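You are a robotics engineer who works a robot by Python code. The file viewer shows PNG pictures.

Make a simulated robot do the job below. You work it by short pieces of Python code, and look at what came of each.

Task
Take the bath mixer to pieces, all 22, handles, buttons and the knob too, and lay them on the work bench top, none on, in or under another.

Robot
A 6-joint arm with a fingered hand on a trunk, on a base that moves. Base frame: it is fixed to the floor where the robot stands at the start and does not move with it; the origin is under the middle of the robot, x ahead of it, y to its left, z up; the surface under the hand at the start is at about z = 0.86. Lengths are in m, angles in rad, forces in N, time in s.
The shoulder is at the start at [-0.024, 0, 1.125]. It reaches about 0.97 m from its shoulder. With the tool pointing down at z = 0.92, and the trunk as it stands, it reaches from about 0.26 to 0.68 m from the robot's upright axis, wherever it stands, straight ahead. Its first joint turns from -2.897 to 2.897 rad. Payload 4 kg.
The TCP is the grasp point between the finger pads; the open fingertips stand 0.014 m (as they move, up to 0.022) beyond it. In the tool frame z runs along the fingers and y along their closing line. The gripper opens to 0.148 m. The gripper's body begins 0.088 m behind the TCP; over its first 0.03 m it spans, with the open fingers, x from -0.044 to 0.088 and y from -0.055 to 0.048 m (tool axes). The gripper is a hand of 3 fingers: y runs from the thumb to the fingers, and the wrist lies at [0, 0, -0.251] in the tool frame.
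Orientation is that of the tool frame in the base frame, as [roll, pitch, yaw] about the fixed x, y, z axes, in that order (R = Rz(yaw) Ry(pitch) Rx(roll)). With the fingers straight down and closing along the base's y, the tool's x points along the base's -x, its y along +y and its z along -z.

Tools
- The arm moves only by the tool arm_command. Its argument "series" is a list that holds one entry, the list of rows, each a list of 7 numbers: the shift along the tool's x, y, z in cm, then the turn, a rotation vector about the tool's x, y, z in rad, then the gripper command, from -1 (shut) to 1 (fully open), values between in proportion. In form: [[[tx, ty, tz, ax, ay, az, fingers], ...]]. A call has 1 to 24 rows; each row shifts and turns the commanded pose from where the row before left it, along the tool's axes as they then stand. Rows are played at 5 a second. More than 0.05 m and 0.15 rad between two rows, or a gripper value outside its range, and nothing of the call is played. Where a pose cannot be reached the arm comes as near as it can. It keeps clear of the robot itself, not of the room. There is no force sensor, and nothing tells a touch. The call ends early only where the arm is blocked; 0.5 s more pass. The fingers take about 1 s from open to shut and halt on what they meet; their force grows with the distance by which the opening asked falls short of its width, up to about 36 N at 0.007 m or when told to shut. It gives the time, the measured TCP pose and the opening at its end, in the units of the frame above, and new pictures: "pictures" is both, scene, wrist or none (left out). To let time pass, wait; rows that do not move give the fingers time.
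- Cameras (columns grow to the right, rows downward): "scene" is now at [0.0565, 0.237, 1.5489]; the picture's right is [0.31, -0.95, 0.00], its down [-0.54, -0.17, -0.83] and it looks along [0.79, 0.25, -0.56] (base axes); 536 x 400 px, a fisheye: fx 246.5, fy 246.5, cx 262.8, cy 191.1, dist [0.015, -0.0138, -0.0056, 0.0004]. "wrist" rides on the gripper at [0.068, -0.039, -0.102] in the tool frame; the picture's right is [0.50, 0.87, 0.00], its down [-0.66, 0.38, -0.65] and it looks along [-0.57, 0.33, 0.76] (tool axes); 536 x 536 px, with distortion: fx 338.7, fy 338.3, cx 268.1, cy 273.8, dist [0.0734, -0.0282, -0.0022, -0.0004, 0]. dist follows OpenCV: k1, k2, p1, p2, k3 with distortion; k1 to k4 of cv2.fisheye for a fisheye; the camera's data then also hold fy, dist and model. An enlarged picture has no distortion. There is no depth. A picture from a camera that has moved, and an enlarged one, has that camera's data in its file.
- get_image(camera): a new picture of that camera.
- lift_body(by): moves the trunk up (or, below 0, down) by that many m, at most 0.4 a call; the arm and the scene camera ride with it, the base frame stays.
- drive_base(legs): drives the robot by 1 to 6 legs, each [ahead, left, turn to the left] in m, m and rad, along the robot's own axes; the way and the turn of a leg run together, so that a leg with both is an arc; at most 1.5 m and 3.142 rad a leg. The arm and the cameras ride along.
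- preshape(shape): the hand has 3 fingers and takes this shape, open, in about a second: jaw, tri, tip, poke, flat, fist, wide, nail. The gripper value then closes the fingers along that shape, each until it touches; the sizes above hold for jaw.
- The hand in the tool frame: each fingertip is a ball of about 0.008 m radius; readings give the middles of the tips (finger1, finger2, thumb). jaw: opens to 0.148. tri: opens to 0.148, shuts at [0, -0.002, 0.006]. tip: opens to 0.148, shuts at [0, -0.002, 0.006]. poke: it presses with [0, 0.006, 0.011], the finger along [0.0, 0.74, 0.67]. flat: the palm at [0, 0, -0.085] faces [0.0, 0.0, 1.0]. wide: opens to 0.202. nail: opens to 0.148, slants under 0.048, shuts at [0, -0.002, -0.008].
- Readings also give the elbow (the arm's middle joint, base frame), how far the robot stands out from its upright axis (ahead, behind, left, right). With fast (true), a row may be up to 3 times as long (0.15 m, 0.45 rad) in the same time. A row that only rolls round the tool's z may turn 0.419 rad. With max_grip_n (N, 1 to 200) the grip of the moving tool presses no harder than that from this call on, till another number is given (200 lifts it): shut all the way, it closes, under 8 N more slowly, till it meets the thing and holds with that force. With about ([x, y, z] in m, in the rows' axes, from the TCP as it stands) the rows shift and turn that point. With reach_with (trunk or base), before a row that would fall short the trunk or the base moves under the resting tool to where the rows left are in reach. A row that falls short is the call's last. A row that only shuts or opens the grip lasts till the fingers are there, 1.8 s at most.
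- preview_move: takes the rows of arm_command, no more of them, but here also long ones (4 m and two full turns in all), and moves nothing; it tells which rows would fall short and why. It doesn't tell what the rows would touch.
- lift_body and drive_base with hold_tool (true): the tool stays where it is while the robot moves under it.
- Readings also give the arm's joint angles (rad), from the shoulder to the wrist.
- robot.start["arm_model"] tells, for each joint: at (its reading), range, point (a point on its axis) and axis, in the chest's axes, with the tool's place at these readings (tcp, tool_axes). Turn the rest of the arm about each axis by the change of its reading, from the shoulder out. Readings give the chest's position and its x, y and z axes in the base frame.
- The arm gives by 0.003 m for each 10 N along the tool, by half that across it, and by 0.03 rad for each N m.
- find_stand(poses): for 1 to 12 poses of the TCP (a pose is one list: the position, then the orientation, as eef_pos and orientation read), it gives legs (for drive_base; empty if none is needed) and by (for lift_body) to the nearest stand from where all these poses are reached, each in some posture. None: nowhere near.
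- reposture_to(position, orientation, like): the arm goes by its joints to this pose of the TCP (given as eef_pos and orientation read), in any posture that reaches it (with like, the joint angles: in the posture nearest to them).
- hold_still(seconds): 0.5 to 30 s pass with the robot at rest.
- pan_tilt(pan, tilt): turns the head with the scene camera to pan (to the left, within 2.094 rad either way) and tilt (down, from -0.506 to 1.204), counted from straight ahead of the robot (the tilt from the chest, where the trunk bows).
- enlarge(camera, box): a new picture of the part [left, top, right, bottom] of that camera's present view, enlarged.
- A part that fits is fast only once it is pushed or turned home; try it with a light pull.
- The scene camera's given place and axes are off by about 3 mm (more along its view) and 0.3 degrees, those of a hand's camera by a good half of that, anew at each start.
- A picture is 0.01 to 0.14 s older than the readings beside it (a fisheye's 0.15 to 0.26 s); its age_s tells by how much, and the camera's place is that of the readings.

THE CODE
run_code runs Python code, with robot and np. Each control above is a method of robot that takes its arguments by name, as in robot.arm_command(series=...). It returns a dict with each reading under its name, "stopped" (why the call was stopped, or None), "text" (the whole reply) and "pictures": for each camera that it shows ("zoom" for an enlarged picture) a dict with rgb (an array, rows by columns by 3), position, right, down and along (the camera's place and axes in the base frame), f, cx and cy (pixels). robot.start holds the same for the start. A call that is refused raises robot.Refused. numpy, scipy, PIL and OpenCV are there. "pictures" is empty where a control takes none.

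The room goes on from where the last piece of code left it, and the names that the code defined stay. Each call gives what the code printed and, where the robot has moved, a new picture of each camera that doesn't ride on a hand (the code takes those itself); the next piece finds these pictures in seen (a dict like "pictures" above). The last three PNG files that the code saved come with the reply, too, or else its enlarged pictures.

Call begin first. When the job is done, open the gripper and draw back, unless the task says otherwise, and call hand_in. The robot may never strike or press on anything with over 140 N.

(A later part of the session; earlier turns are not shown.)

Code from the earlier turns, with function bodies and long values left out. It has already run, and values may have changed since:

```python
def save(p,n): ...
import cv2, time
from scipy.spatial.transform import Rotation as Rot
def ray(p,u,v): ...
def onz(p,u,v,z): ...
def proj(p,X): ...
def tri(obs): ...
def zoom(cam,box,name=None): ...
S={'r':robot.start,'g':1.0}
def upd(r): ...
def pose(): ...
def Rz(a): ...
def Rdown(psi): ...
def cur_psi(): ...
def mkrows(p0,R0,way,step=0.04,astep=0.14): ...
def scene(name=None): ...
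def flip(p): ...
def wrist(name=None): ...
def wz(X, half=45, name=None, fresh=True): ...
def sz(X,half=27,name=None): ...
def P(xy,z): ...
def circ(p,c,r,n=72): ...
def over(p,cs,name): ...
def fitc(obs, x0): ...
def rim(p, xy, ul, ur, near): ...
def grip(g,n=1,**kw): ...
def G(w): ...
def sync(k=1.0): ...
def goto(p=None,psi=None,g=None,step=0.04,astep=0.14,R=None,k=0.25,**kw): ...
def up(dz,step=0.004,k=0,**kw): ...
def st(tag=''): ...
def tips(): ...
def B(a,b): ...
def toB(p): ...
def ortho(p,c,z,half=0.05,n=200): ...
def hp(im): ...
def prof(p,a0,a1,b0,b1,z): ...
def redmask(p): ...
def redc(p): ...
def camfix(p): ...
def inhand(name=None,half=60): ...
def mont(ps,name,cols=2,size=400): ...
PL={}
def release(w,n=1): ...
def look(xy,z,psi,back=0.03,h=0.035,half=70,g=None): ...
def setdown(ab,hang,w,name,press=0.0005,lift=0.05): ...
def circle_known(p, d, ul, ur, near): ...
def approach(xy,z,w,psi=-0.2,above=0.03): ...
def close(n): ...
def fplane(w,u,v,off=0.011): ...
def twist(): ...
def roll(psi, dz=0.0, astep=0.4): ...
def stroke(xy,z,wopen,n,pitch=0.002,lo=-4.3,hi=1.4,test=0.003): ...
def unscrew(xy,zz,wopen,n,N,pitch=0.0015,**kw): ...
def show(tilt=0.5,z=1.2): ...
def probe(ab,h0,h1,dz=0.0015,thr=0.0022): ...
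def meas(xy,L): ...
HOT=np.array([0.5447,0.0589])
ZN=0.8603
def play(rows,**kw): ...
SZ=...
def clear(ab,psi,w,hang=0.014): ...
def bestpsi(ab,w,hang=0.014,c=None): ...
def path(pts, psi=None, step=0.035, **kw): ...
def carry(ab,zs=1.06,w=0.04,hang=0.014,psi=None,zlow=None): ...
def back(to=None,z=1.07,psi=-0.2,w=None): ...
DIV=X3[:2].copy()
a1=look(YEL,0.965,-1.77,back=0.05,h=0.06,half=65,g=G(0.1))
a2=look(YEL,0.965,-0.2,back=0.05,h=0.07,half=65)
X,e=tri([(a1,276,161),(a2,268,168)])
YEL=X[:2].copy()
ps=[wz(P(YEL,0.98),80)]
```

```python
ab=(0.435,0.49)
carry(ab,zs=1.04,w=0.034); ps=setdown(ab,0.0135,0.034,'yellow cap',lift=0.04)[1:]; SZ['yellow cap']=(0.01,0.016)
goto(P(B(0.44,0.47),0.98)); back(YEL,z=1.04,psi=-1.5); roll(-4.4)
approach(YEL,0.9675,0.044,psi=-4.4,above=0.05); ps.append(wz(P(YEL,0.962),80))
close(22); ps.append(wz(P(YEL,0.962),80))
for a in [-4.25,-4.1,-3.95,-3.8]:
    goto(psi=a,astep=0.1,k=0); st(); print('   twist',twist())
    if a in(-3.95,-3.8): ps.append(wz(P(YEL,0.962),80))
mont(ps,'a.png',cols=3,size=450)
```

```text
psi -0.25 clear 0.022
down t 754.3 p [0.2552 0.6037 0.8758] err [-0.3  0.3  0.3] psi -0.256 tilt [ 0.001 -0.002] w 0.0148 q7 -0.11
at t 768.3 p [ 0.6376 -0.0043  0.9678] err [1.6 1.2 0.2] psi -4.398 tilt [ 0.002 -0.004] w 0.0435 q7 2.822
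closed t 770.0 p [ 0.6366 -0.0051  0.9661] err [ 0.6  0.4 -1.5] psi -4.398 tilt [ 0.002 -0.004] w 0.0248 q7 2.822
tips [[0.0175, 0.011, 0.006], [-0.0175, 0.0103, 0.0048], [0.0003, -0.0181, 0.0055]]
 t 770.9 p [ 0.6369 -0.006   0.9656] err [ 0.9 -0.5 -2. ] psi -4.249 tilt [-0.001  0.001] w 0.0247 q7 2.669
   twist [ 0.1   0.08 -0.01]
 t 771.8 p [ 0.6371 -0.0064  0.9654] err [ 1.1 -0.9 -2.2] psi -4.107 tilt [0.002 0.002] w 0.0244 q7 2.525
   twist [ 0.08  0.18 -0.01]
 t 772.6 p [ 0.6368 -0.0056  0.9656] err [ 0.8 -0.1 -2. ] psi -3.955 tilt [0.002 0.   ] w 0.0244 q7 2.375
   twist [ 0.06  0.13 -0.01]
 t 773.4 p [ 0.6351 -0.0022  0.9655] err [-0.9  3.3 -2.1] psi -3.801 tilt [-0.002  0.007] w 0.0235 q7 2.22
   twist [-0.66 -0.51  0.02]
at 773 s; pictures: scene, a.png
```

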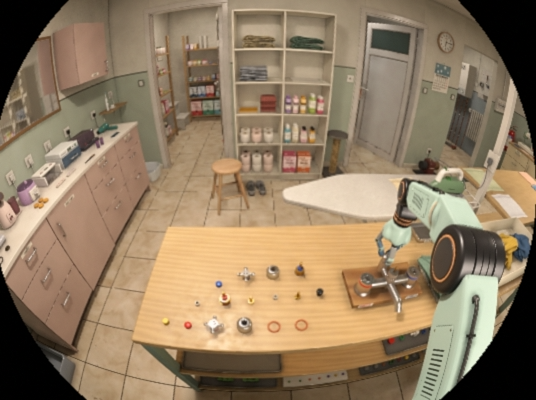

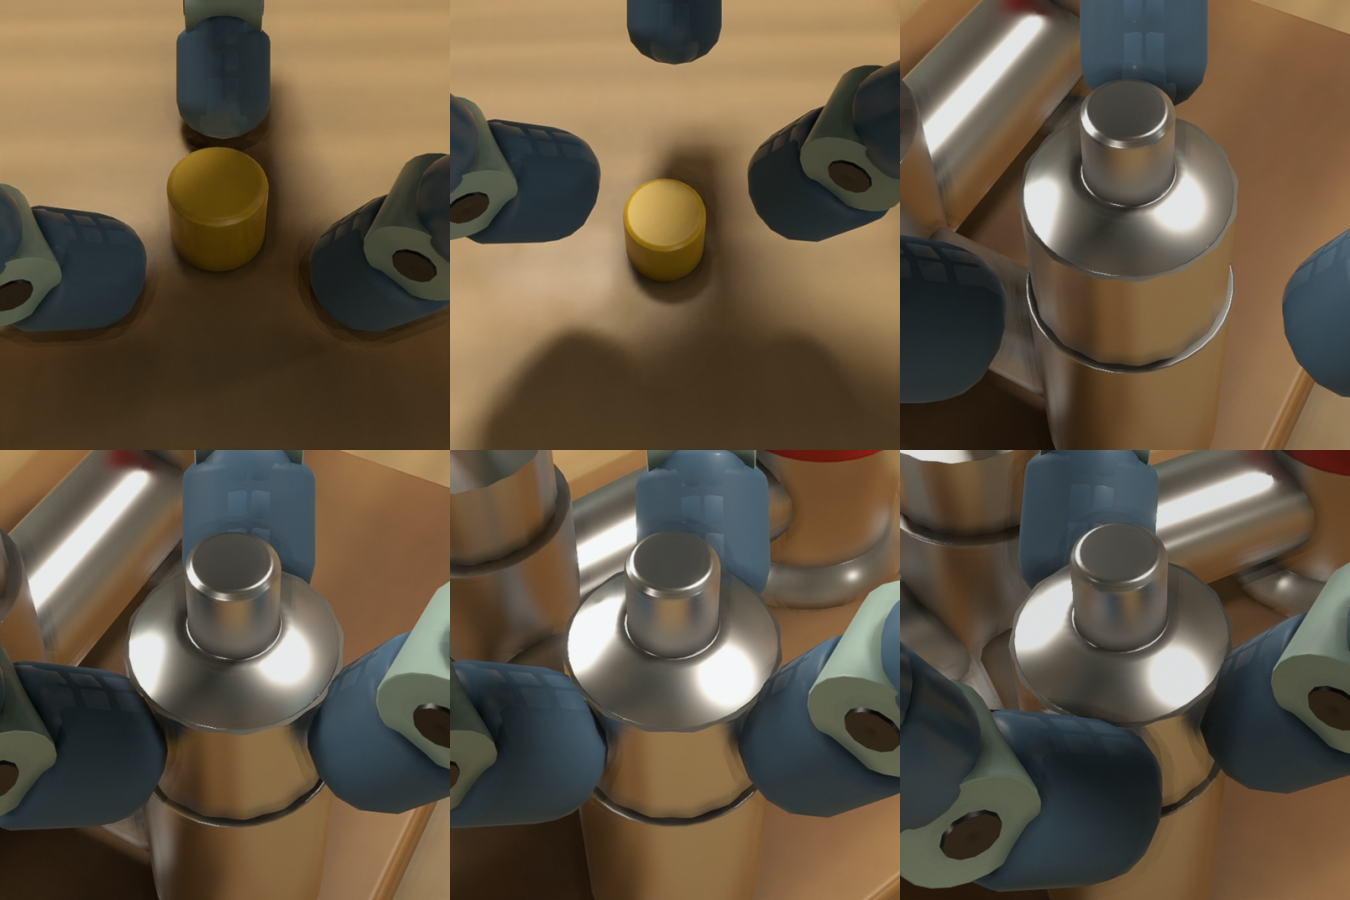

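```python
release(0.042); goto(P(YEL,0.967),step=0.003); close(10); ps=[]
for a in [-3.65,-3.5]:
    goto(psi=a,astep=0.1,k=0); st(); print('   twist',twist()); ps.append(wz(P(YEL,0.958),70))
roll(-1.2,dz=0.0006); st(); print(twist()); ps.append(wz(P(YEL,0.958),70))
roll(1.3,dz=0.0006); st(); print(twist()); ps.append(wz(P(YEL,0.958),70))
mont(ps,'a.png',cols=2,size=450)
```

```text
closed t 776.9 p [ 0.6352 -0.0073  0.9655] err [-0.2 -1.1 -1.2] psi -3.802 tilt [0.001 0.003] w 0.0259 q7 2.22
tips [[0.0188, 0.0103, 0.0057], [-0.0175, 0.0104, 0.0064], [0.0004, -0.0197, 0.0068]]
 t 778.1 p [ 0.6352 -0.0073  0.9657] err [-0.2 -1.1 -1. ] psi -3.650 tilt [-0.001 -0.   ] w 0.0258 q7 2.068
   twist [ 0.02 -0.01  0.02]
 t 778.8 p [ 0.6351 -0.0073  0.9658] err [-0.3 -1.1 -0.9] psi -3.500 tilt [-0.004  0.002] w 0.0258 q7 1.922
   twist [ 0.02 -0.01  0.02]
 t 782.4 p [ 0.6357 -0.0071  0.9658] err [ 0.3 -0.9 -1.5] psi -1.199 tilt [0.001 0.001] w 0.0261 q7 -0.386
[-0.    0.03  0.02]
 t 786.8 p [ 0.6361 -0.0059  0.9673] err [ 0.7  0.3 -0.6] psi 1.305 tilt [-0.001 -0.006] w 0.0268 q7 -2.882
[-0.   -0.04  0.04]
at 787 s; pictures: scene, a.png
```

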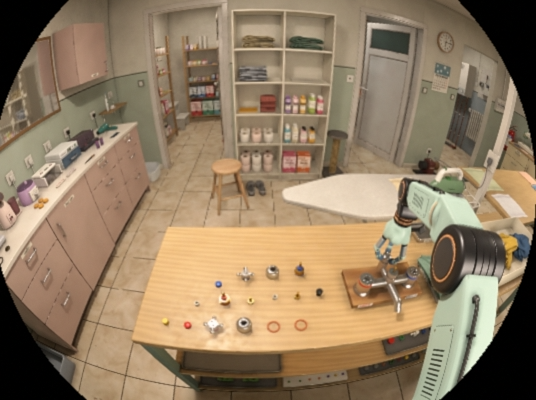

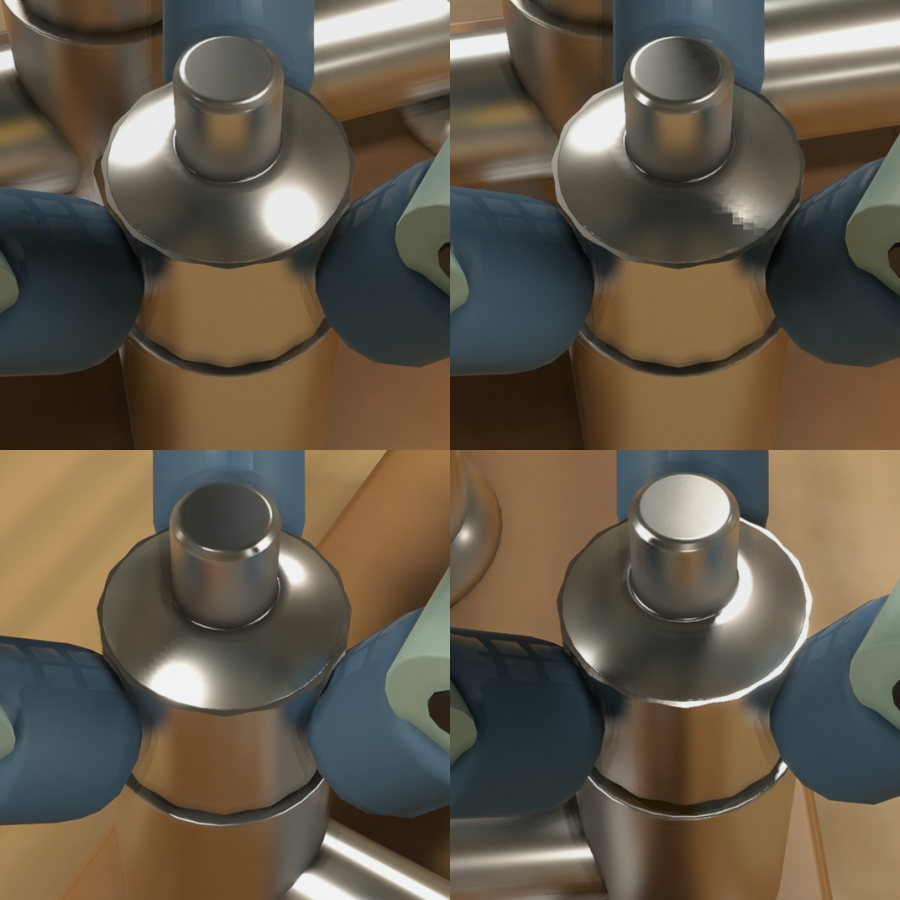

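```python
def stroke2(xy,z,wopen,n,pitch=0.0015,lo=-4.4,hi=1.3,raise_=0.025,zl=None):
    release(wopen); goto(P(xy,z+raise_),step=0.012); roll(lo); goto(P(xy,z+0.003),psi=lo,step=0.01); goto(P(xy,z),step=0.002)
    grip(-1,1,max_grip_n=n); grip(-1,1)
    roll(hi,dz=pitch*(hi-lo)/6.283); z1=pose()[0][2]; tw=twist(); st('turned'); a=wz(P(xy,zl or z-0.009),70)
    up(0.004,step=0.002); z2=pose()[0][2]; st('test'); b=wz(P(xy,zl or z-0.009),70)
    print('in test %.4f'%(z2-z1),tw)
    return z2-z1,[a,b]
zz=0.968; ps=[]
for i in range(3):
    d,q=stroke2(YEL,zz,0.042,10); ps+=q; zz+=0.0013
    if d>0.0026: print('maybe free'); break
    up(-0.004,step=0.003)
mont(ps,'a.png',cols=2,size=400)
```

```text
turned t 805.0 p [ 0.6358 -0.0054  0.9665] err [ 0.3  0.5 -2.9] psi 1.303 tilt [ 0.004 -0.001] w 0.027 q7 -2.878
large error [ 0.0005  0.0006 -0.0065]
test t 805.7 p [ 0.636  -0.0053  0.9669] err [ 0.5  0.6 -6.5] psi 1.303 tilt [-0.002 -0.005] w 0.0269 q7 -2.88
in test 0.0004 [0.04 0.04 0.01]
turned t 824.7 p [ 0.6354 -0.005   0.9691] err [-0.1  0.9 -1.6] psi 1.303 tilt [0.004 0.   ] w 0.0265 q7 -2.882
test t 825.8 p [ 0.6362 -0.0052  0.9713] err [ 0.7  0.7 -3.4] psi 1.301 tilt [ 0.002 -0.   ] w 0.0251 q7 -2.88
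in test 0.0022 [-0.02  0.01  0.01]
turned t 844.8 p [ 0.6361 -0.0062  0.9688] err [ 0.6 -0.3 -3.2] psi 1.304 tilt [ 0.003 -0.001] w 0.026 q7 -2.882
test t 845.6 p [ 0.6375 -0.0043  0.973 ] err [ 2.   1.6 -3. ] psi 1.302 tilt [ 0.004 -0.001] w 0.0255 q7 -2.878
in test 0.0042 [0.   0.02 0.01]
maybe free
at 846 s; pictures: scene, a.png
```

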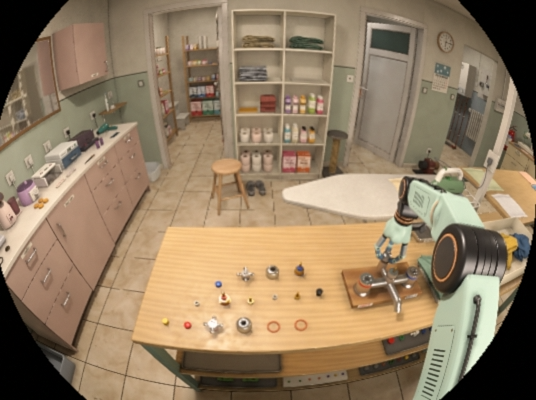

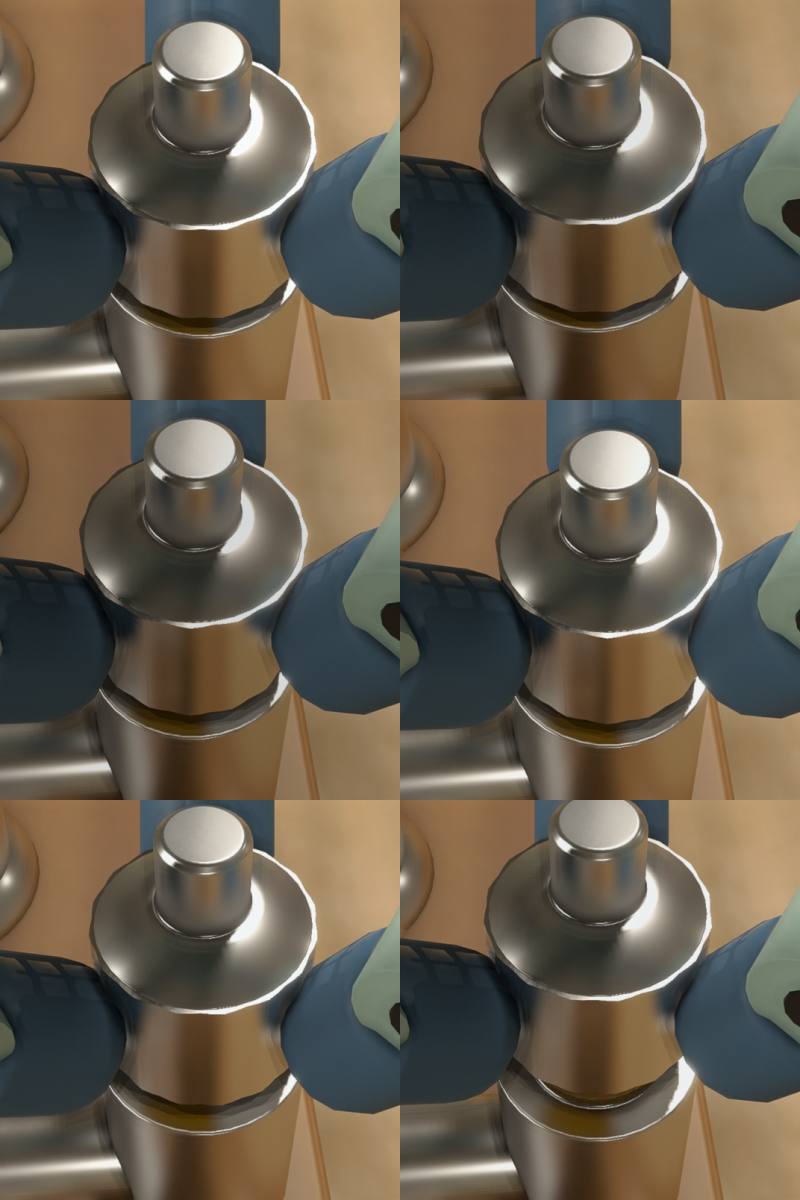

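```python
up(0.008,step=0.003); st(); ps=[wz(P(YEL,0.96),80)]
up(0.012,step=0.004); st(); ps+=[wz(P(YEL,0.963),90)]
up(0.025,step=0.005); st(); ps+=[wz(P(YEL,0.975),100),sz(P(YEL,0.985),22)]
mont(ps,'a.png',cols=2,size=500)
```

```text
t 846.7 p [ 0.6373 -0.0056  0.9798] err [ 1.8  0.3 -4.2] psi 1.302 tilt [ 0.002 -0.001] w 0.0254 q7 -2.878
 t 847.9 p [ 0.635  -0.0039  0.9916] err [-0.5  2.  -4.4] psi 1.302 tilt [ 0.002 -0.001] w 0.025 q7 -2.876
 t 849.2 p [ 0.6356 -0.005   1.0183] err [ 0.1  0.9 -2.7] psi 1.302 tilt [ 0.004 -0.001] w 0.0254 q7 -2.878
at 849 s; pictures: scene, a.png
```

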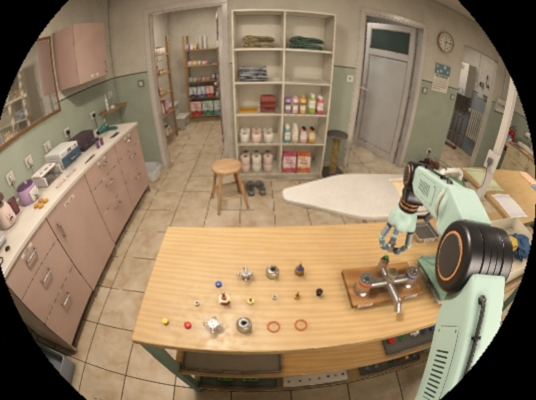

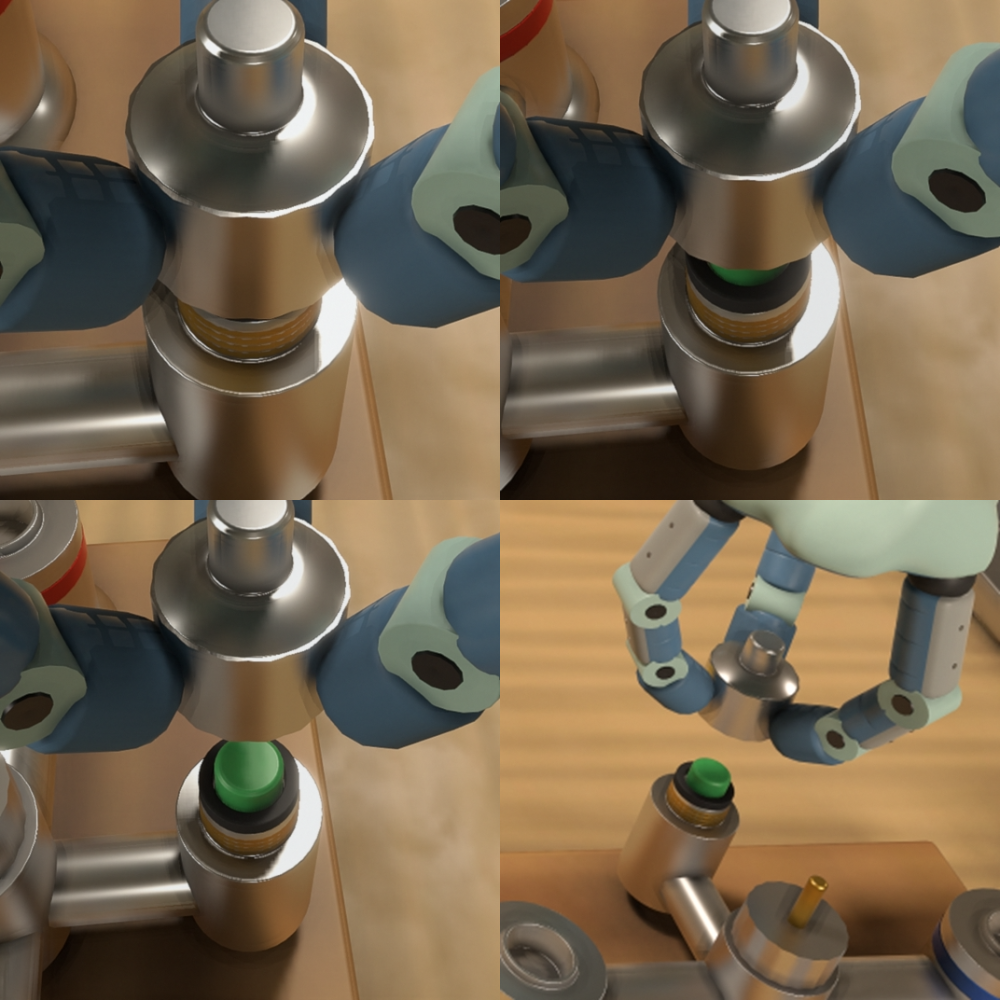

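```python
sync(0.8); S['goal']=S['cp'].copy()
ab=(0.645,-0.003)
psi=bestpsi(ab,0.046,0.016,c=0.6)
carry(ab,zs=1.03,hang=0.016,psi=psi); st()
ps=setdown(ab,0.016,0.046,'outlet nut',lift=0.06)[1:]; SZ['outlet nut']=(0.015,0.04)
goto(P(B(*ab),1.0)); back(YEL,z=1.03)
a1=look(YEL,0.96,-0.2,back=0.03,h=0.06,half=50,g=G(0.07))
a2=look(YEL,0.96,-1.77,back=0.04,h=0.05,half=50)
mont(ps,'a.png',cols=2,size=300); mont([a1,a2],'b.png',size=536)
```

```text
psi 0.65 clear 0.0263
 t 852.9 p [0.6108 0.2049 0.9024] err [-1.   1.2 -0.1] psi 0.653 tilt [-0.  0.] w 0.0255 q7 -1.892
down t 854.4 p [0.6123 0.2033 0.8779] err [ 0.2 -0.1  0.9] psi 0.653 tilt [0.001 0.002] w 0.0256 q7 -1.892
at 863 s; pictures: scene, a.png, b.png
```

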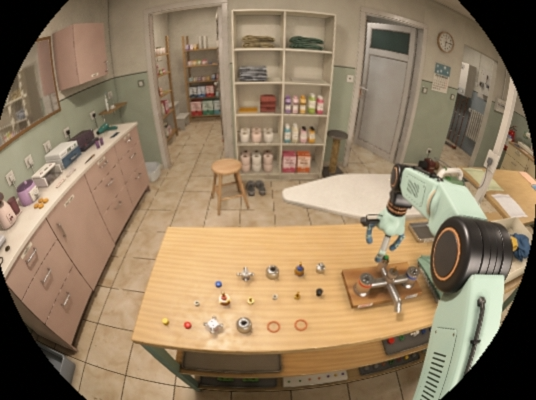

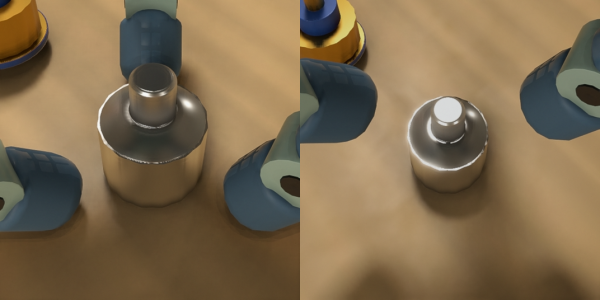

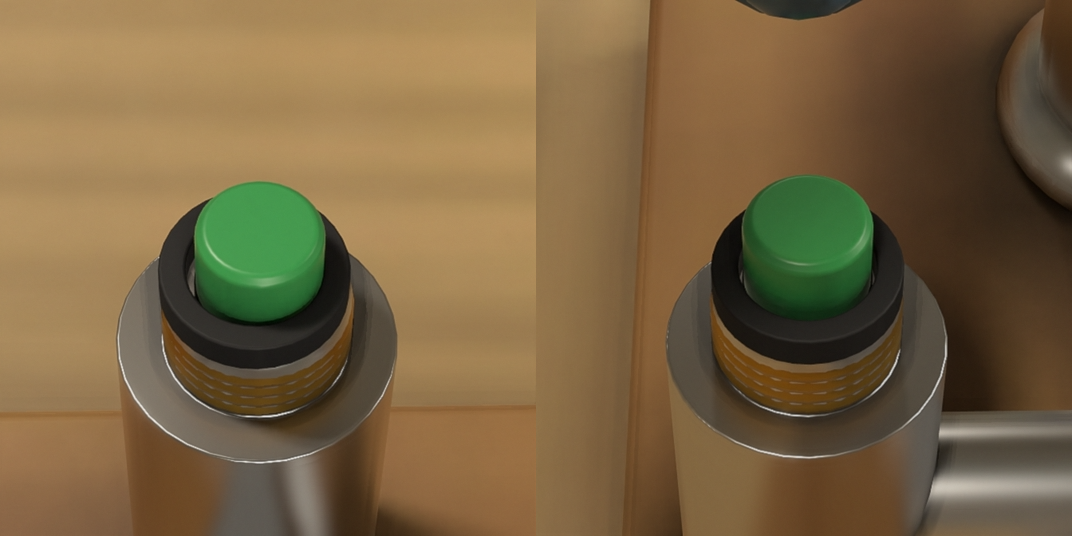

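```python
X,e=tri([(a1,260,231),(a2,272,225)]); print('green top',X,e); GR=X[:2].copy()
X2,e=tri([(a1,254.5,271),(a2,271.5,268)]); print('washer top',X2,e); WS=X2[:2].copy()
X3,e=tri([(a1,257.5,342),(a2,270.5,339)]); print('body top',X3,e); YEL=X3[:2].copy()
meas(GR,[('green top',[(194,233),(326,233),(260,283)],[(206,226),(337,226),(272,275)])])
meas(WS,[('w top',[(158,271),(351,271),(254,349)],[(175,268),(368,268),(271,345)]),('w bot',[(160,290),(350,290),(254,368)],[(176,287),(367,287),(271,364)])])
meas(YEL,[('stub bot',[(163,338),(352,338),(257,416)],[(177,335),(365,335),(271,413)]),('body top',[(117,342),(398,342),(257,462)],[(130,339),(411,339),(270,457)])])
```

```text
green top [ 0.6347 -0.0055  0.9678] [0.0003, 0.0003]
washer top [ 0.6345 -0.0052  0.961 ] [0.0005, 0.0005]
body top [ 0.6345 -0.0056  0.9474] [0.0007, 0.0007]
green top [0.0135, 0.9681, -0.0002] [0.0134, 0.9684, -0.0002]
w top [0.0202, 0.9613, -0.0003] [0.0202, 0.9618, -0.0003]
w bot [0.0202, 0.9576, -0.0002] [0.0203, 0.9585, -0.0003]
stub bot [0.0208, 0.9485, -0.0004] [0.0207, 0.9491, -0.0004]
body top [0.0309, 0.9477, -0.0004] [0.0309, 0.9484, -0.0005]
at 863 s; pictures: none, as the robot has not moved
```

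```python
def fine(xy,z,tol=0.0006):
    for i in range(3):
        e=pose()[0][2]-z
        if abs(e)<tol: break
        goto(S['cp']-[0,0,e*0.8],step=0.002,k=0)
    st('fine')
approach(WS,0.967,0.034,above=0.04); fine(WS,0.967); ps=[wz(P(WS,0.962),70)]
close(4); ps.append(wz(P(WS,0.962),70))
up(0.005,step=0.002); st(); ps.append(wz(P(WS,0.962),70))
mont(ps,'a.png',cols=3,size=450)
```

```text
at t 868.4 p [ 0.6345 -0.0054  0.9662] err [ 0.  -0.2 -0.6] psi -0.199 tilt [-0.001 -0.002] w 0.0343 q7 -1.381
fine t 868.7 p [ 0.6347 -0.0048  0.9674] err [ 0.2  0.4 -0. ] psi -0.199 tilt [-0.001 -0.003] w 0.0343 q7 -1.381
closed t 870.4 p [ 0.6347 -0.0052  0.9679] err [0.2 0.  0.5] psi -0.199 tilt [-0.001 -0.003] w 0.0162 q7 -1.381
tips [[0.0129, 0.0074, 0.006], [-0.0137, 0.0087, 0.0064], [0.0007, -0.0159, 0.0072]]
 t 871.3 p [ 0.6345 -0.0053  0.9731] err [ 0.  -0.1  0.7] psi -0.199 tilt [-0.001 -0.003] w 0.0163 q7 -1.381
at 871 s; pictures: scene, a.png
```

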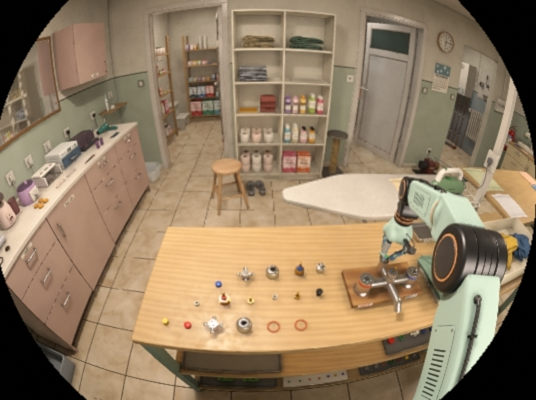

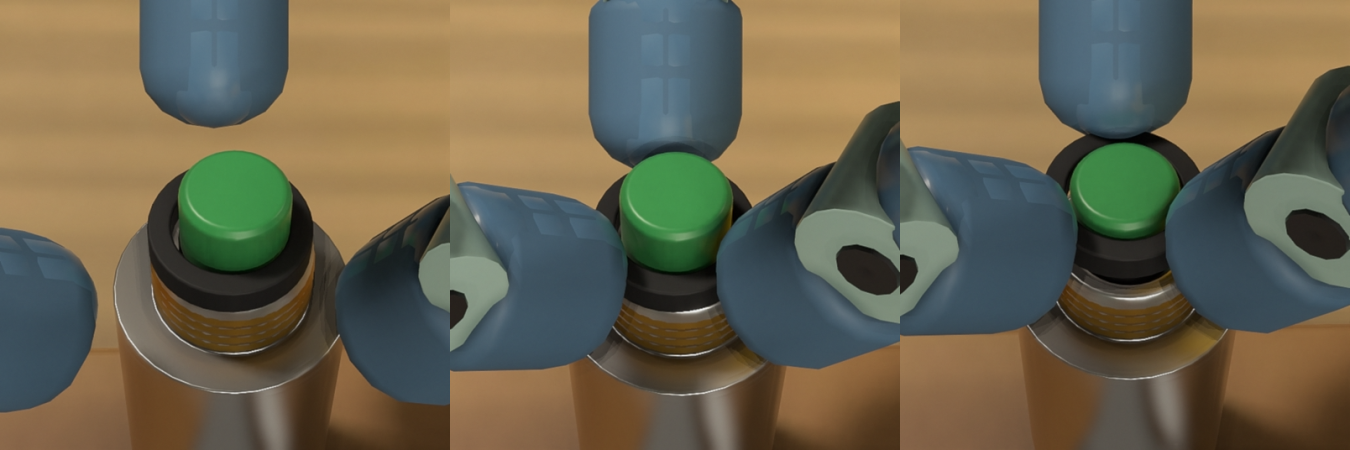

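```python
up(0.012,step=0.004); ps=[wz(P(WS,0.968),70)]
ab=(0.44,0.015)
carry(ab,zs=1.015,w=0.034,zlow=0.89); ps.append(inhand(half=70))
ps+=setdown(ab,0.012,0.032,'rubber washer',lift=0.035); SZ['rubber washer']=(0.011,0.004)
mont(ps,'a.png',cols=3,size=400)
```

```text
psi -0.15 clear 0.0234
down t 877.8 p [0.4131 0.1557 0.8766] err [1.  0.8 1.1] psi -0.146 tilt [0.    0.003] w 0.0 q7 -1.014
at 880 s; pictures: scene, a.png
```

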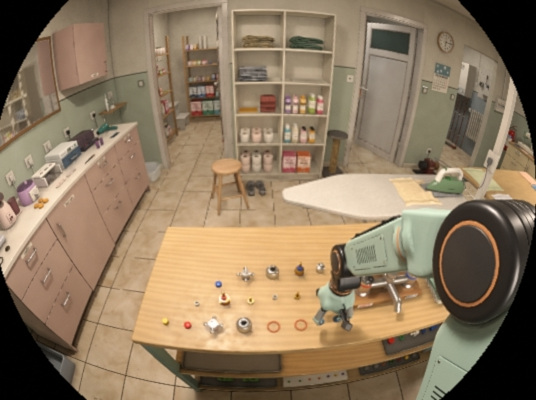

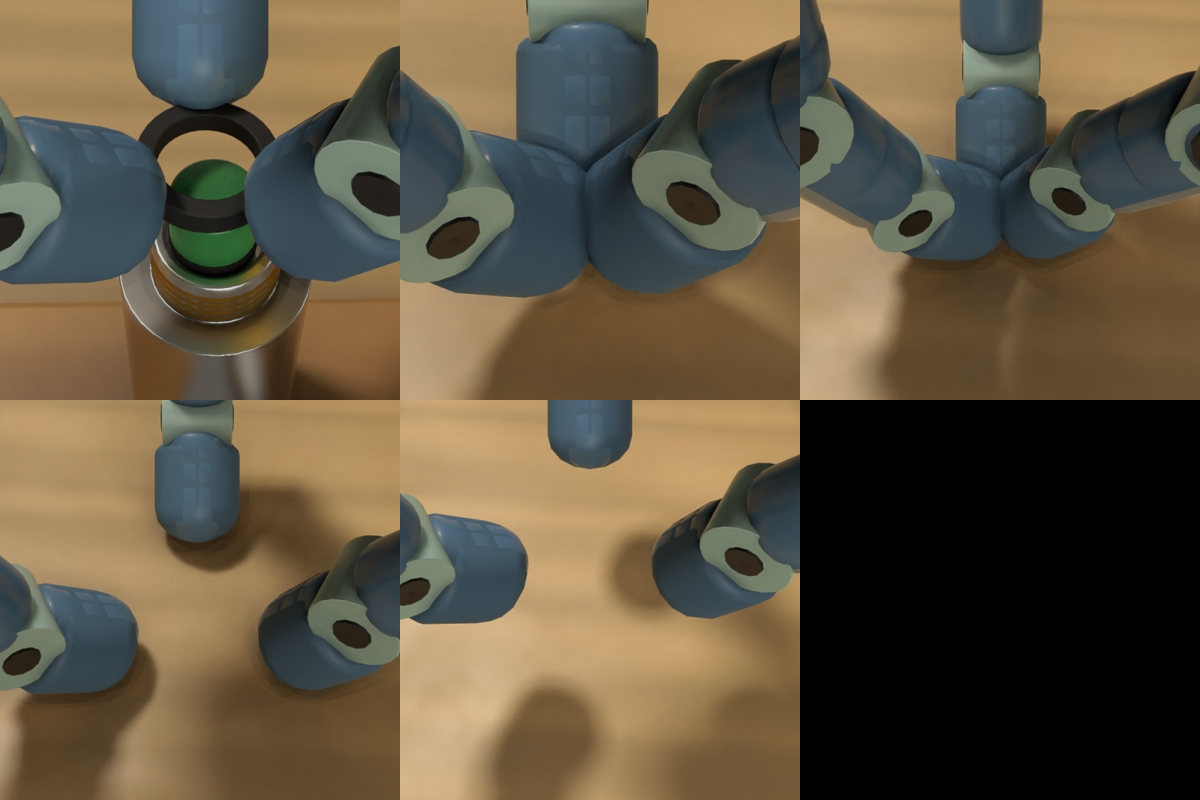

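```python
del PL['rubber washer']
goto(P(B(0.44,0.0),1.0),g=1); goto(P(B(0.42,-0.15),1.12),psi=-0.2)
w=wrist('w.png')
goto(P(B(0.42,-0.36),1.18),psi=-0.2)
s=zoom('scene',[300,230,440,330],'a.png')
s2=zoom('scene',[130,215,350,380],'b.png')
```

```text
at 884 s; pictures: scene, w.png, a.png, b.png
```

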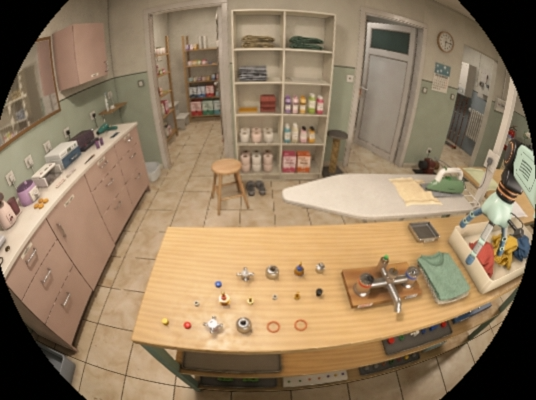

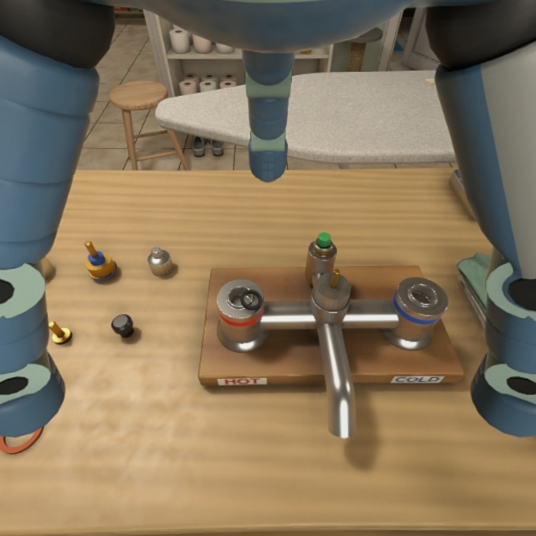

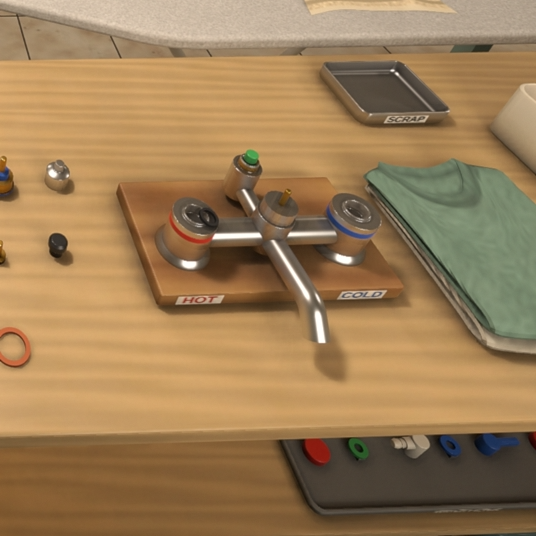

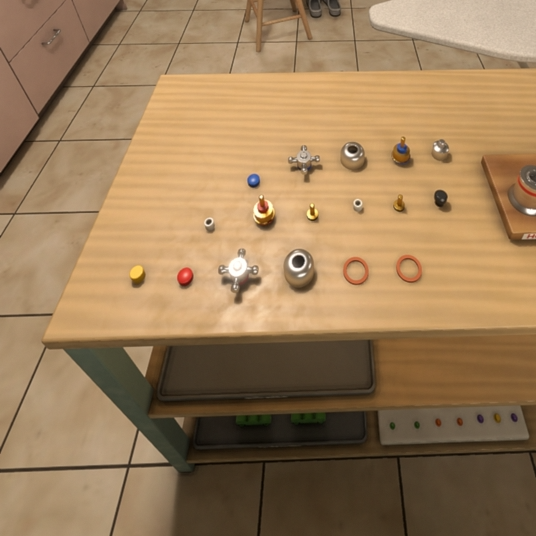

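```python
goto(P(B(0.47,-0.15),1.08),g=G(0.09))
a1=look(HOT,0.952,-0.2,back=0.03,h=0.06,half=60)
a2=look(HOT,0.952,-1.77,back=0.03,h=0.06,half=60)
a3=look(HOT,0.952,-3.34,back=0.03,h=0.06,half=60)
mont([a1,a2,a3],'b.png',cols=3,size=536)
```

```text
at 892 s; pictures: scene, b.png
```

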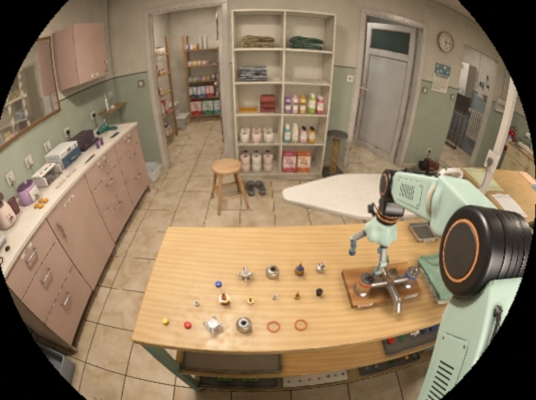

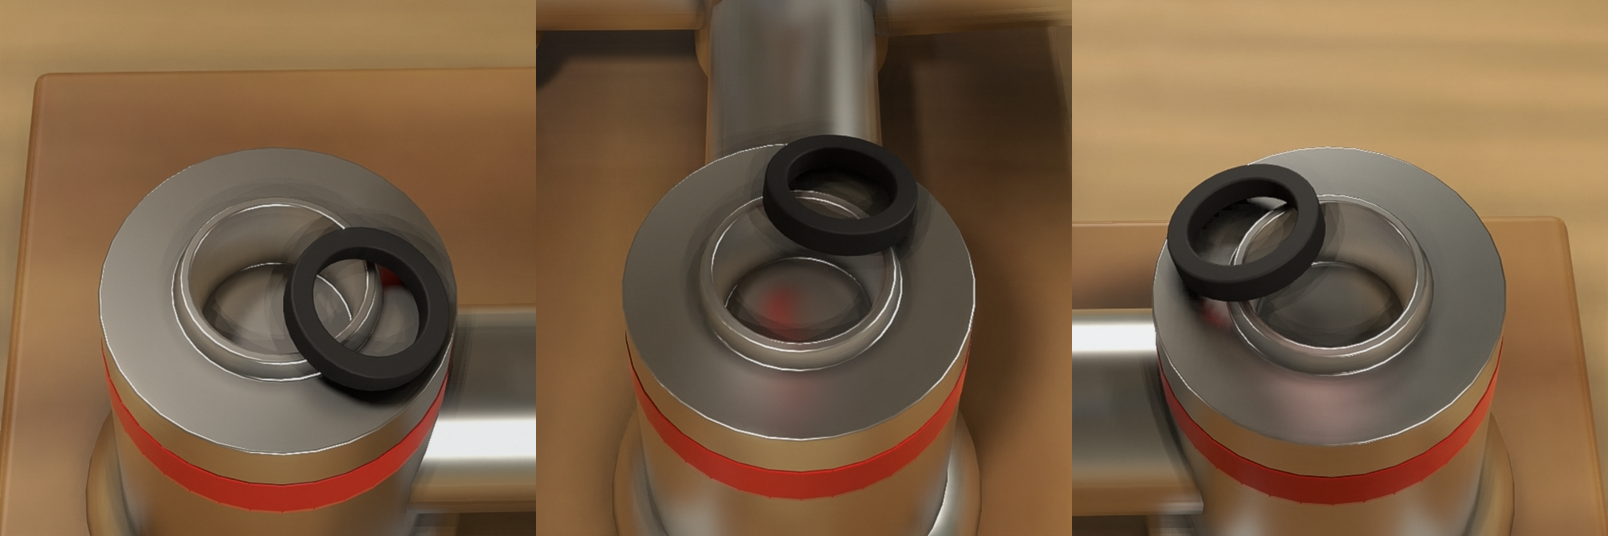

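```python
from scipy.optimize import least_squares, minimize
def ringpts(x,r,h,n=48):
    Rm=Rot.from_rotvec([x[3],x[4],0]).as_matrix(); t=np.linspace(0,2*np.pi,n,endpoint=False)
    return np.array(x[:3])+np.stack([r*np.cos(t),r*np.sin(t),h+0*t],1)@Rm.T
# correct each view's small pose error with the hot body's top circle
views=[(a1,(278,299)),(a2,(263,292)),(a3,(257,294))]
Xb,e=tri([(p,*c) for p,c in views]); print('body',Xb,e)
V=[]
for p,c in views:
    o,d=ray(p,*c); q=dict(p); sft=(np.eye(3)-np.outer(d,d))@(Xb-o); q['position']=o+sft; V.append(q)
inner=[[(360,248),(428,305),(375,356),(313,297)],[(252,180),(300,152),(361,190),(310,214)],[(116,232),(185,180),(226,212),(160,263)]]
outer=[[(358,227),(449,305),(378,378),(291,295)],[(227,178),(298,135),(382,192),(312,232)],[(96,232),(188,165),(249,208),(155,279)]]
def f(x):
    Rm=Rot.from_rotvec([x[3],x[4],0]).as_matrix(); n=Rm[:,2]; c=x[:3]+n*0.00175; r=[]
    for p,I,O in zip(V,inner,outer):
        for pts,rad in((I,x[5]),(O,x[6])):
            for u,v in pts:
                o,d=ray(p,u,v); X=o+d*((c-o)@n)/(d@n); r.append(np.linalg.norm(X-c)-rad)
    return np.array(r)*1000
s=least_squares(f,[Xb[0],Xb[1]-0.012,0.954,0,0,0.0072,0.0101],x_scale=[.001]*3+[.1]*2+[.001]*2); xw=s.x; print(xw,np.abs(s.fun).max())
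nw=Rot.from_rotvec([xw[3],xw[4],0]).as_matrix()[:,2]; print('normal',nw,'tilt',np.arccos(nw[2]),'dir',np.arctan2(nw[1],nw[0]),'offset',xw[:3]-Xb,np.arctan2(*(xw[:2]-Xb[:2])[::-1]))
print('low',ringpts(xw,0.0101,-0.00175)[:,2].min())
ims=[]
for p in V:
    im=p['rgb'].copy()
    for r,h in((xw[5],.00175),(xw[6],.00175),(xw[6],-.00175)):
        for u,v in proj(p,ringpts(xw,r,h)): cv2.circle(im,(int(round(u)),int(round(v))),1,(0,255,0),-1)
    for c,r in((Xb,0.0228),(Xb+[0,0,.004],0.0118)):
        for u,v in circ(p,c,r): cv2.circle(im,(int(round(u)),int(round(v))),1,(255,0,0),-1)
    ims.append(im)
save(np.hstack(ims),'a.png')
```

```text
body [0.5451 0.0576 0.9448] [0.0004, 0.0007, 0.0006]
[ 0.5435  0.0455  0.952   0.2958 -0.0586  0.0072  0.0102] 0.7630593673129092
normal [-0.0577 -0.2914  0.9549] tilt 0.30158385128214593 dir -1.7663958511548015 offset [-0.0016 -0.012   0.0071] -1.7047441557772691
low 0.9472898153597005
at 892 s; pictures: a.png
```

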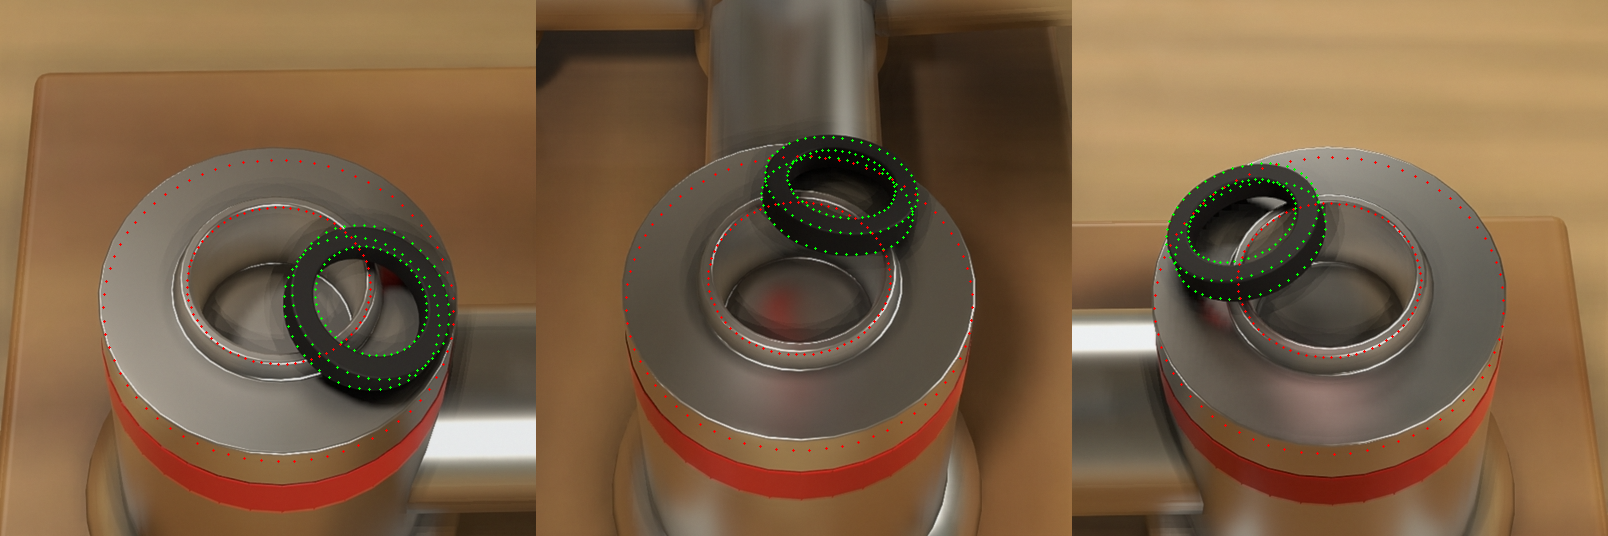

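```python
goto(P(HOT,1.04),psi=-2.29); upd(robot.preshape(shape='nail')); S['g']=1; grip(G(0.032),2); st(); tips()
Rt=Rot.from_rotvec([xw[3],xw[4],0]).as_matrix()@Rdown(-2.29); dh=Rt@np.array([-0.866,0.5,0])
cw=xw[:3]+dh*0.0007
goto(cw+nw*0.04,R=Rt,astep=0.08); st(); goto(cw+nw*0.02,R=Rt,step=0.008); st(); goto(cw+nw*0.008,R=Rt,step=0.004); st()
def ovw(half=70):
    p=wz(xw[:3],half); im=p['rgb'].copy()
    for r,h in((xw[5],.00175),(xw[6],.00175)):
        for u,v in proj(p,ringpts(xw,r,h,24)): cv2.circle(im,(int(round(u)),int(round(v))),1,(0,255,0),-1)
    return dict(p,rgb=im)
ps=[ovw()]
print('rel',Rt.T@(pose()[0]-cw))
save(ps[0],'a.png')
```

```text
t 897.9 p [0.5456 0.0584 1.0393] err [ 0.7 -0.4 -0.6] psi -2.294 tilt [-0.004 -0.001] w 0.0322 q7 0.833
tips [[0.02, 0.0121, -0.0079], [-0.0202, 0.0121, -0.0082], [-0.0005, -0.0242, -0.0077]]
 t 899.2 p [0.541  0.0318 0.9913] err [-0.1 -1.1  1. ] psi -2.293 tilt [0.061 0.295] w 0.0323 q7 0.407
 t 900.3 p [0.5418 0.039  0.9705] err [-0.3 -0.  -0.3] psi -2.291 tilt [0.058 0.295] w 0.0323 q7 0.4
 t 901.3 p [0.542  0.0413 0.9587] err [-0.7 -0.9 -0.5] psi -2.291 tilt [0.059 0.294] w 0.0323 q7 0.396
rel [-0.0017  0.0002 -0.0078]
at 901 s; pictures: scene, a.png
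```

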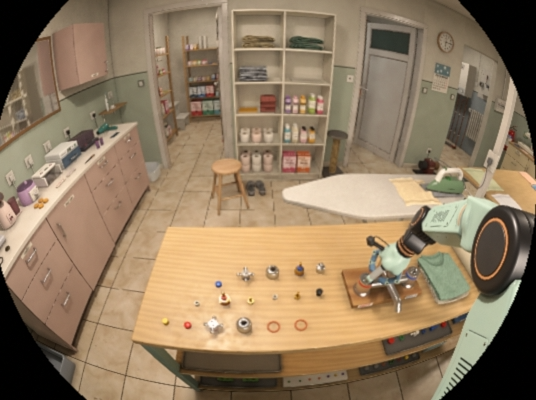

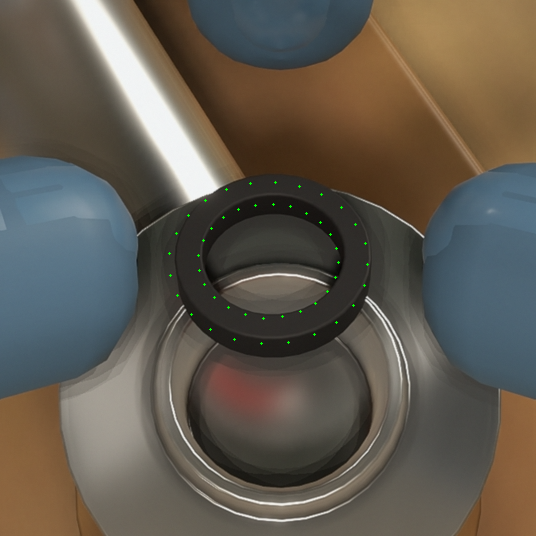

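```python
cw=xw[:3]+dh*0.0003
goto(cw+nw*0.002,R=Rt,step=0.003); goto(cw-nw*0.0016,R=Rt,step=0.002); st(); print('rel',Rt.T@(pose()[0]-xw[:3])); ps=[ovw()]
grip(G(0.025),2,max_grip_n=4); st(); tips(); print('rel',Rt.T@(pose()[0]-xw[:3])); ps.append(ovw())
mont(ps,'a.png',size=536)
```

```text
t 902.9 p [0.544  0.0465 0.9509] err [0.3 0.6 0.4] psi -2.291 tilt [0.059 0.294] w 0.0323 q7 0.396
rel [ 0.0007 -0.0001  0.0013]
 t 904.0 p [0.5439 0.0464 0.9512] err [0.2 0.5 0.7] psi -2.291 tilt [0.059 0.294] w 0.0246 q7 0.394
tips [[0.0169, 0.0103, -0.0077], [-0.0169, 0.0106, -0.0083], [0.0002, -0.0205, -0.0081]]
rel [ 0.0007 -0.0001  0.001 ]
at 904 s; pictures: scene, a.png
```

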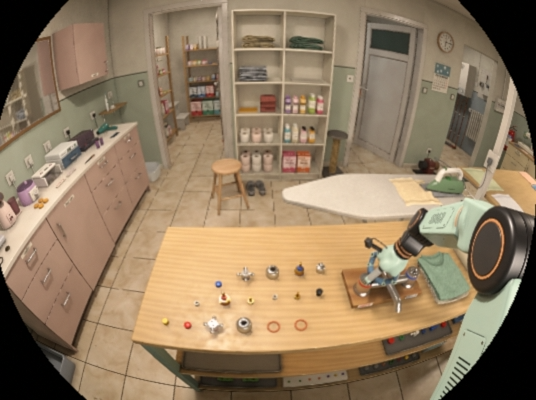

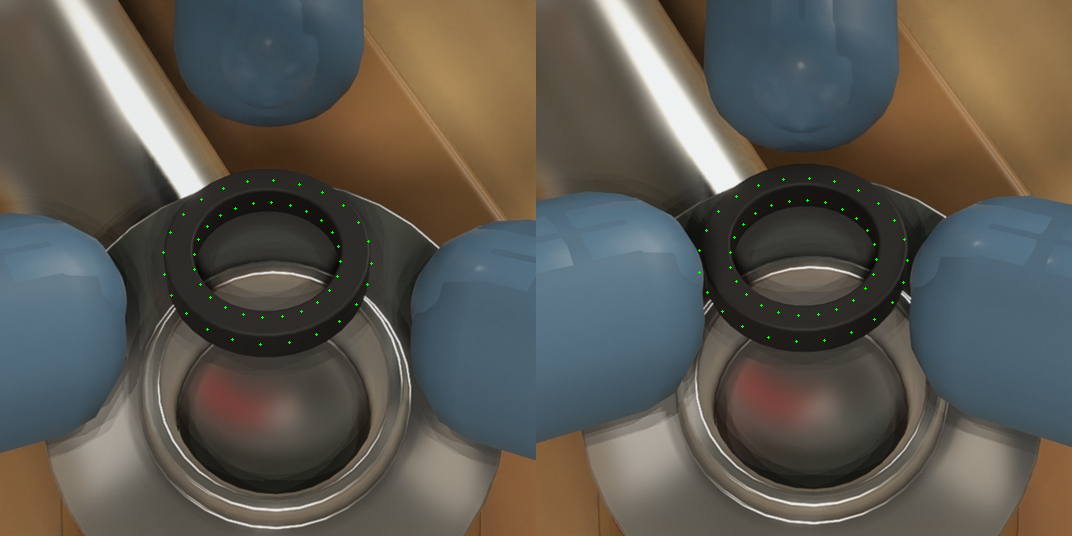

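```python
goto(S['cp']-nw*0.0008+dh*0.0005,R=Rt,step=0.002,k=0); st(); print('rel',Rt.T@(pose()[0]-xw[:3]))
close(4); ps=[ovw()]
goto(S['cp']+nw*0.002+[0,0,0.003],R=Rt,step=0.003,k=0); st(); tips(); ps.append(wz(xw[:3],70))
mont(ps,'a.png',size=536)
```

```text
t 904.4 p [0.5439 0.0463 0.9489] err [ 0.3  0.6 -0.7] psi -2.291 tilt [0.059 0.294] w 0.0244 q7 0.394
rel [0.     0.0003 0.0032]
closed t 905.9 p [0.544  0.046  0.9488] err [ 0.4  0.3 -0.8] psi -2.291 tilt [0.059 0.294] w 0.0144 q7 0.394
tips [[0.0134, 0.0067, -0.0074], [-0.0125, 0.0064, -0.0079], [-0.0001, -0.0164, -0.0083]]
 t 906.6 p [0.5438 0.0442 0.9535] err [ 0.3 -0.9 -1. ] psi -2.291 tilt [0.059 0.294] w 0.0144 q7 0.398
tips [[0.0131, 0.0075, -0.0081], [-0.0125, 0.0064, -0.0079], [-0.0001, -0.0164, -0.0083]]
at 907 s; pictures: scene, a.png
```

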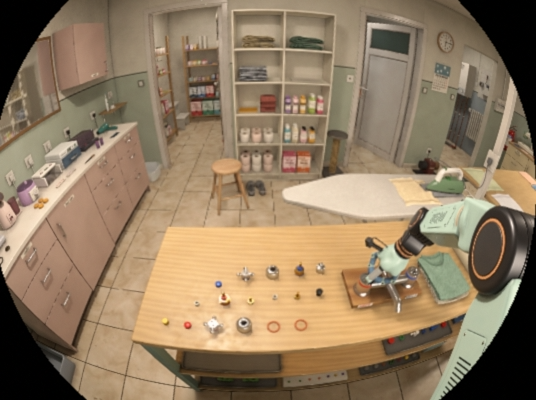

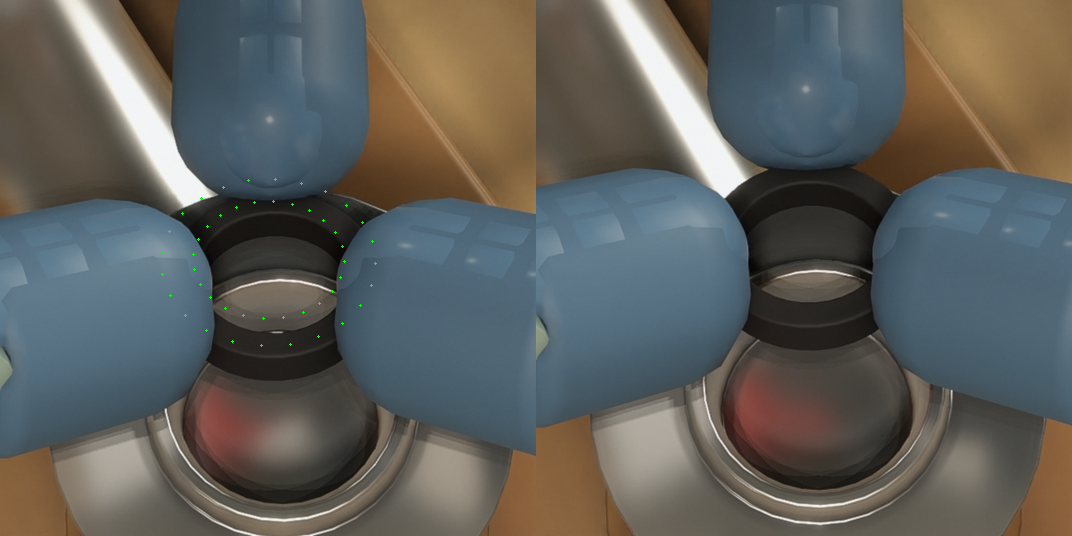

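```python
ab=(0.435,-0.045)
Rm=Rot.from_rotvec([xw[3]/2,xw[4]/2,0]).as_matrix()@Rdown(-2.29)
p0=S['cp']; way=[(p0+[-0.012,-0.008,0.01],Rt,-1),(P(B(0.46,-0.11),0.962),Rm,-1),(P(B(*ab),0.88),Rdown(-2.29),-1)]
r=play(mkrows(S['cp'],S['cR'],way,0.022,0.06)); S['cp'],S['cR']=way[-1][0].copy(),way[-1][1].copy(); S['goal']=S['cp'].copy(); S['psi']=-2.29
st(); ps=[inhand(half=70)]
if S['r']['gripper_width']>0.008:
    goto(P(B(*ab),0.866),step=0.008); goto(P(B(*ab),ZN+0.0003),step=0.003,k=0); st(); ps.append(inhand(half=70))
    release(0.032); up(0.03,step=0.008); ps.append(wz(P(B(*ab),0.863),70)); PL['rubber washer']=ab
mont(ps,'a.png',cols=3)
```

```text
t 908.9 p [0.4271 0.0955 0.8799] err [ 0.5 -0.9 -0.1] psi -2.291 tilt [ 0.003 -0.002] w 0.0144 q7 0.986
 t 910.4 p [0.4259 0.0951 0.861 ] err [-0.7 -1.3  0.4] psi -2.290 tilt [-0.004 -0.007] w 0.0151 q7 0.988
at 913 s; pictures: scene, a.png
```

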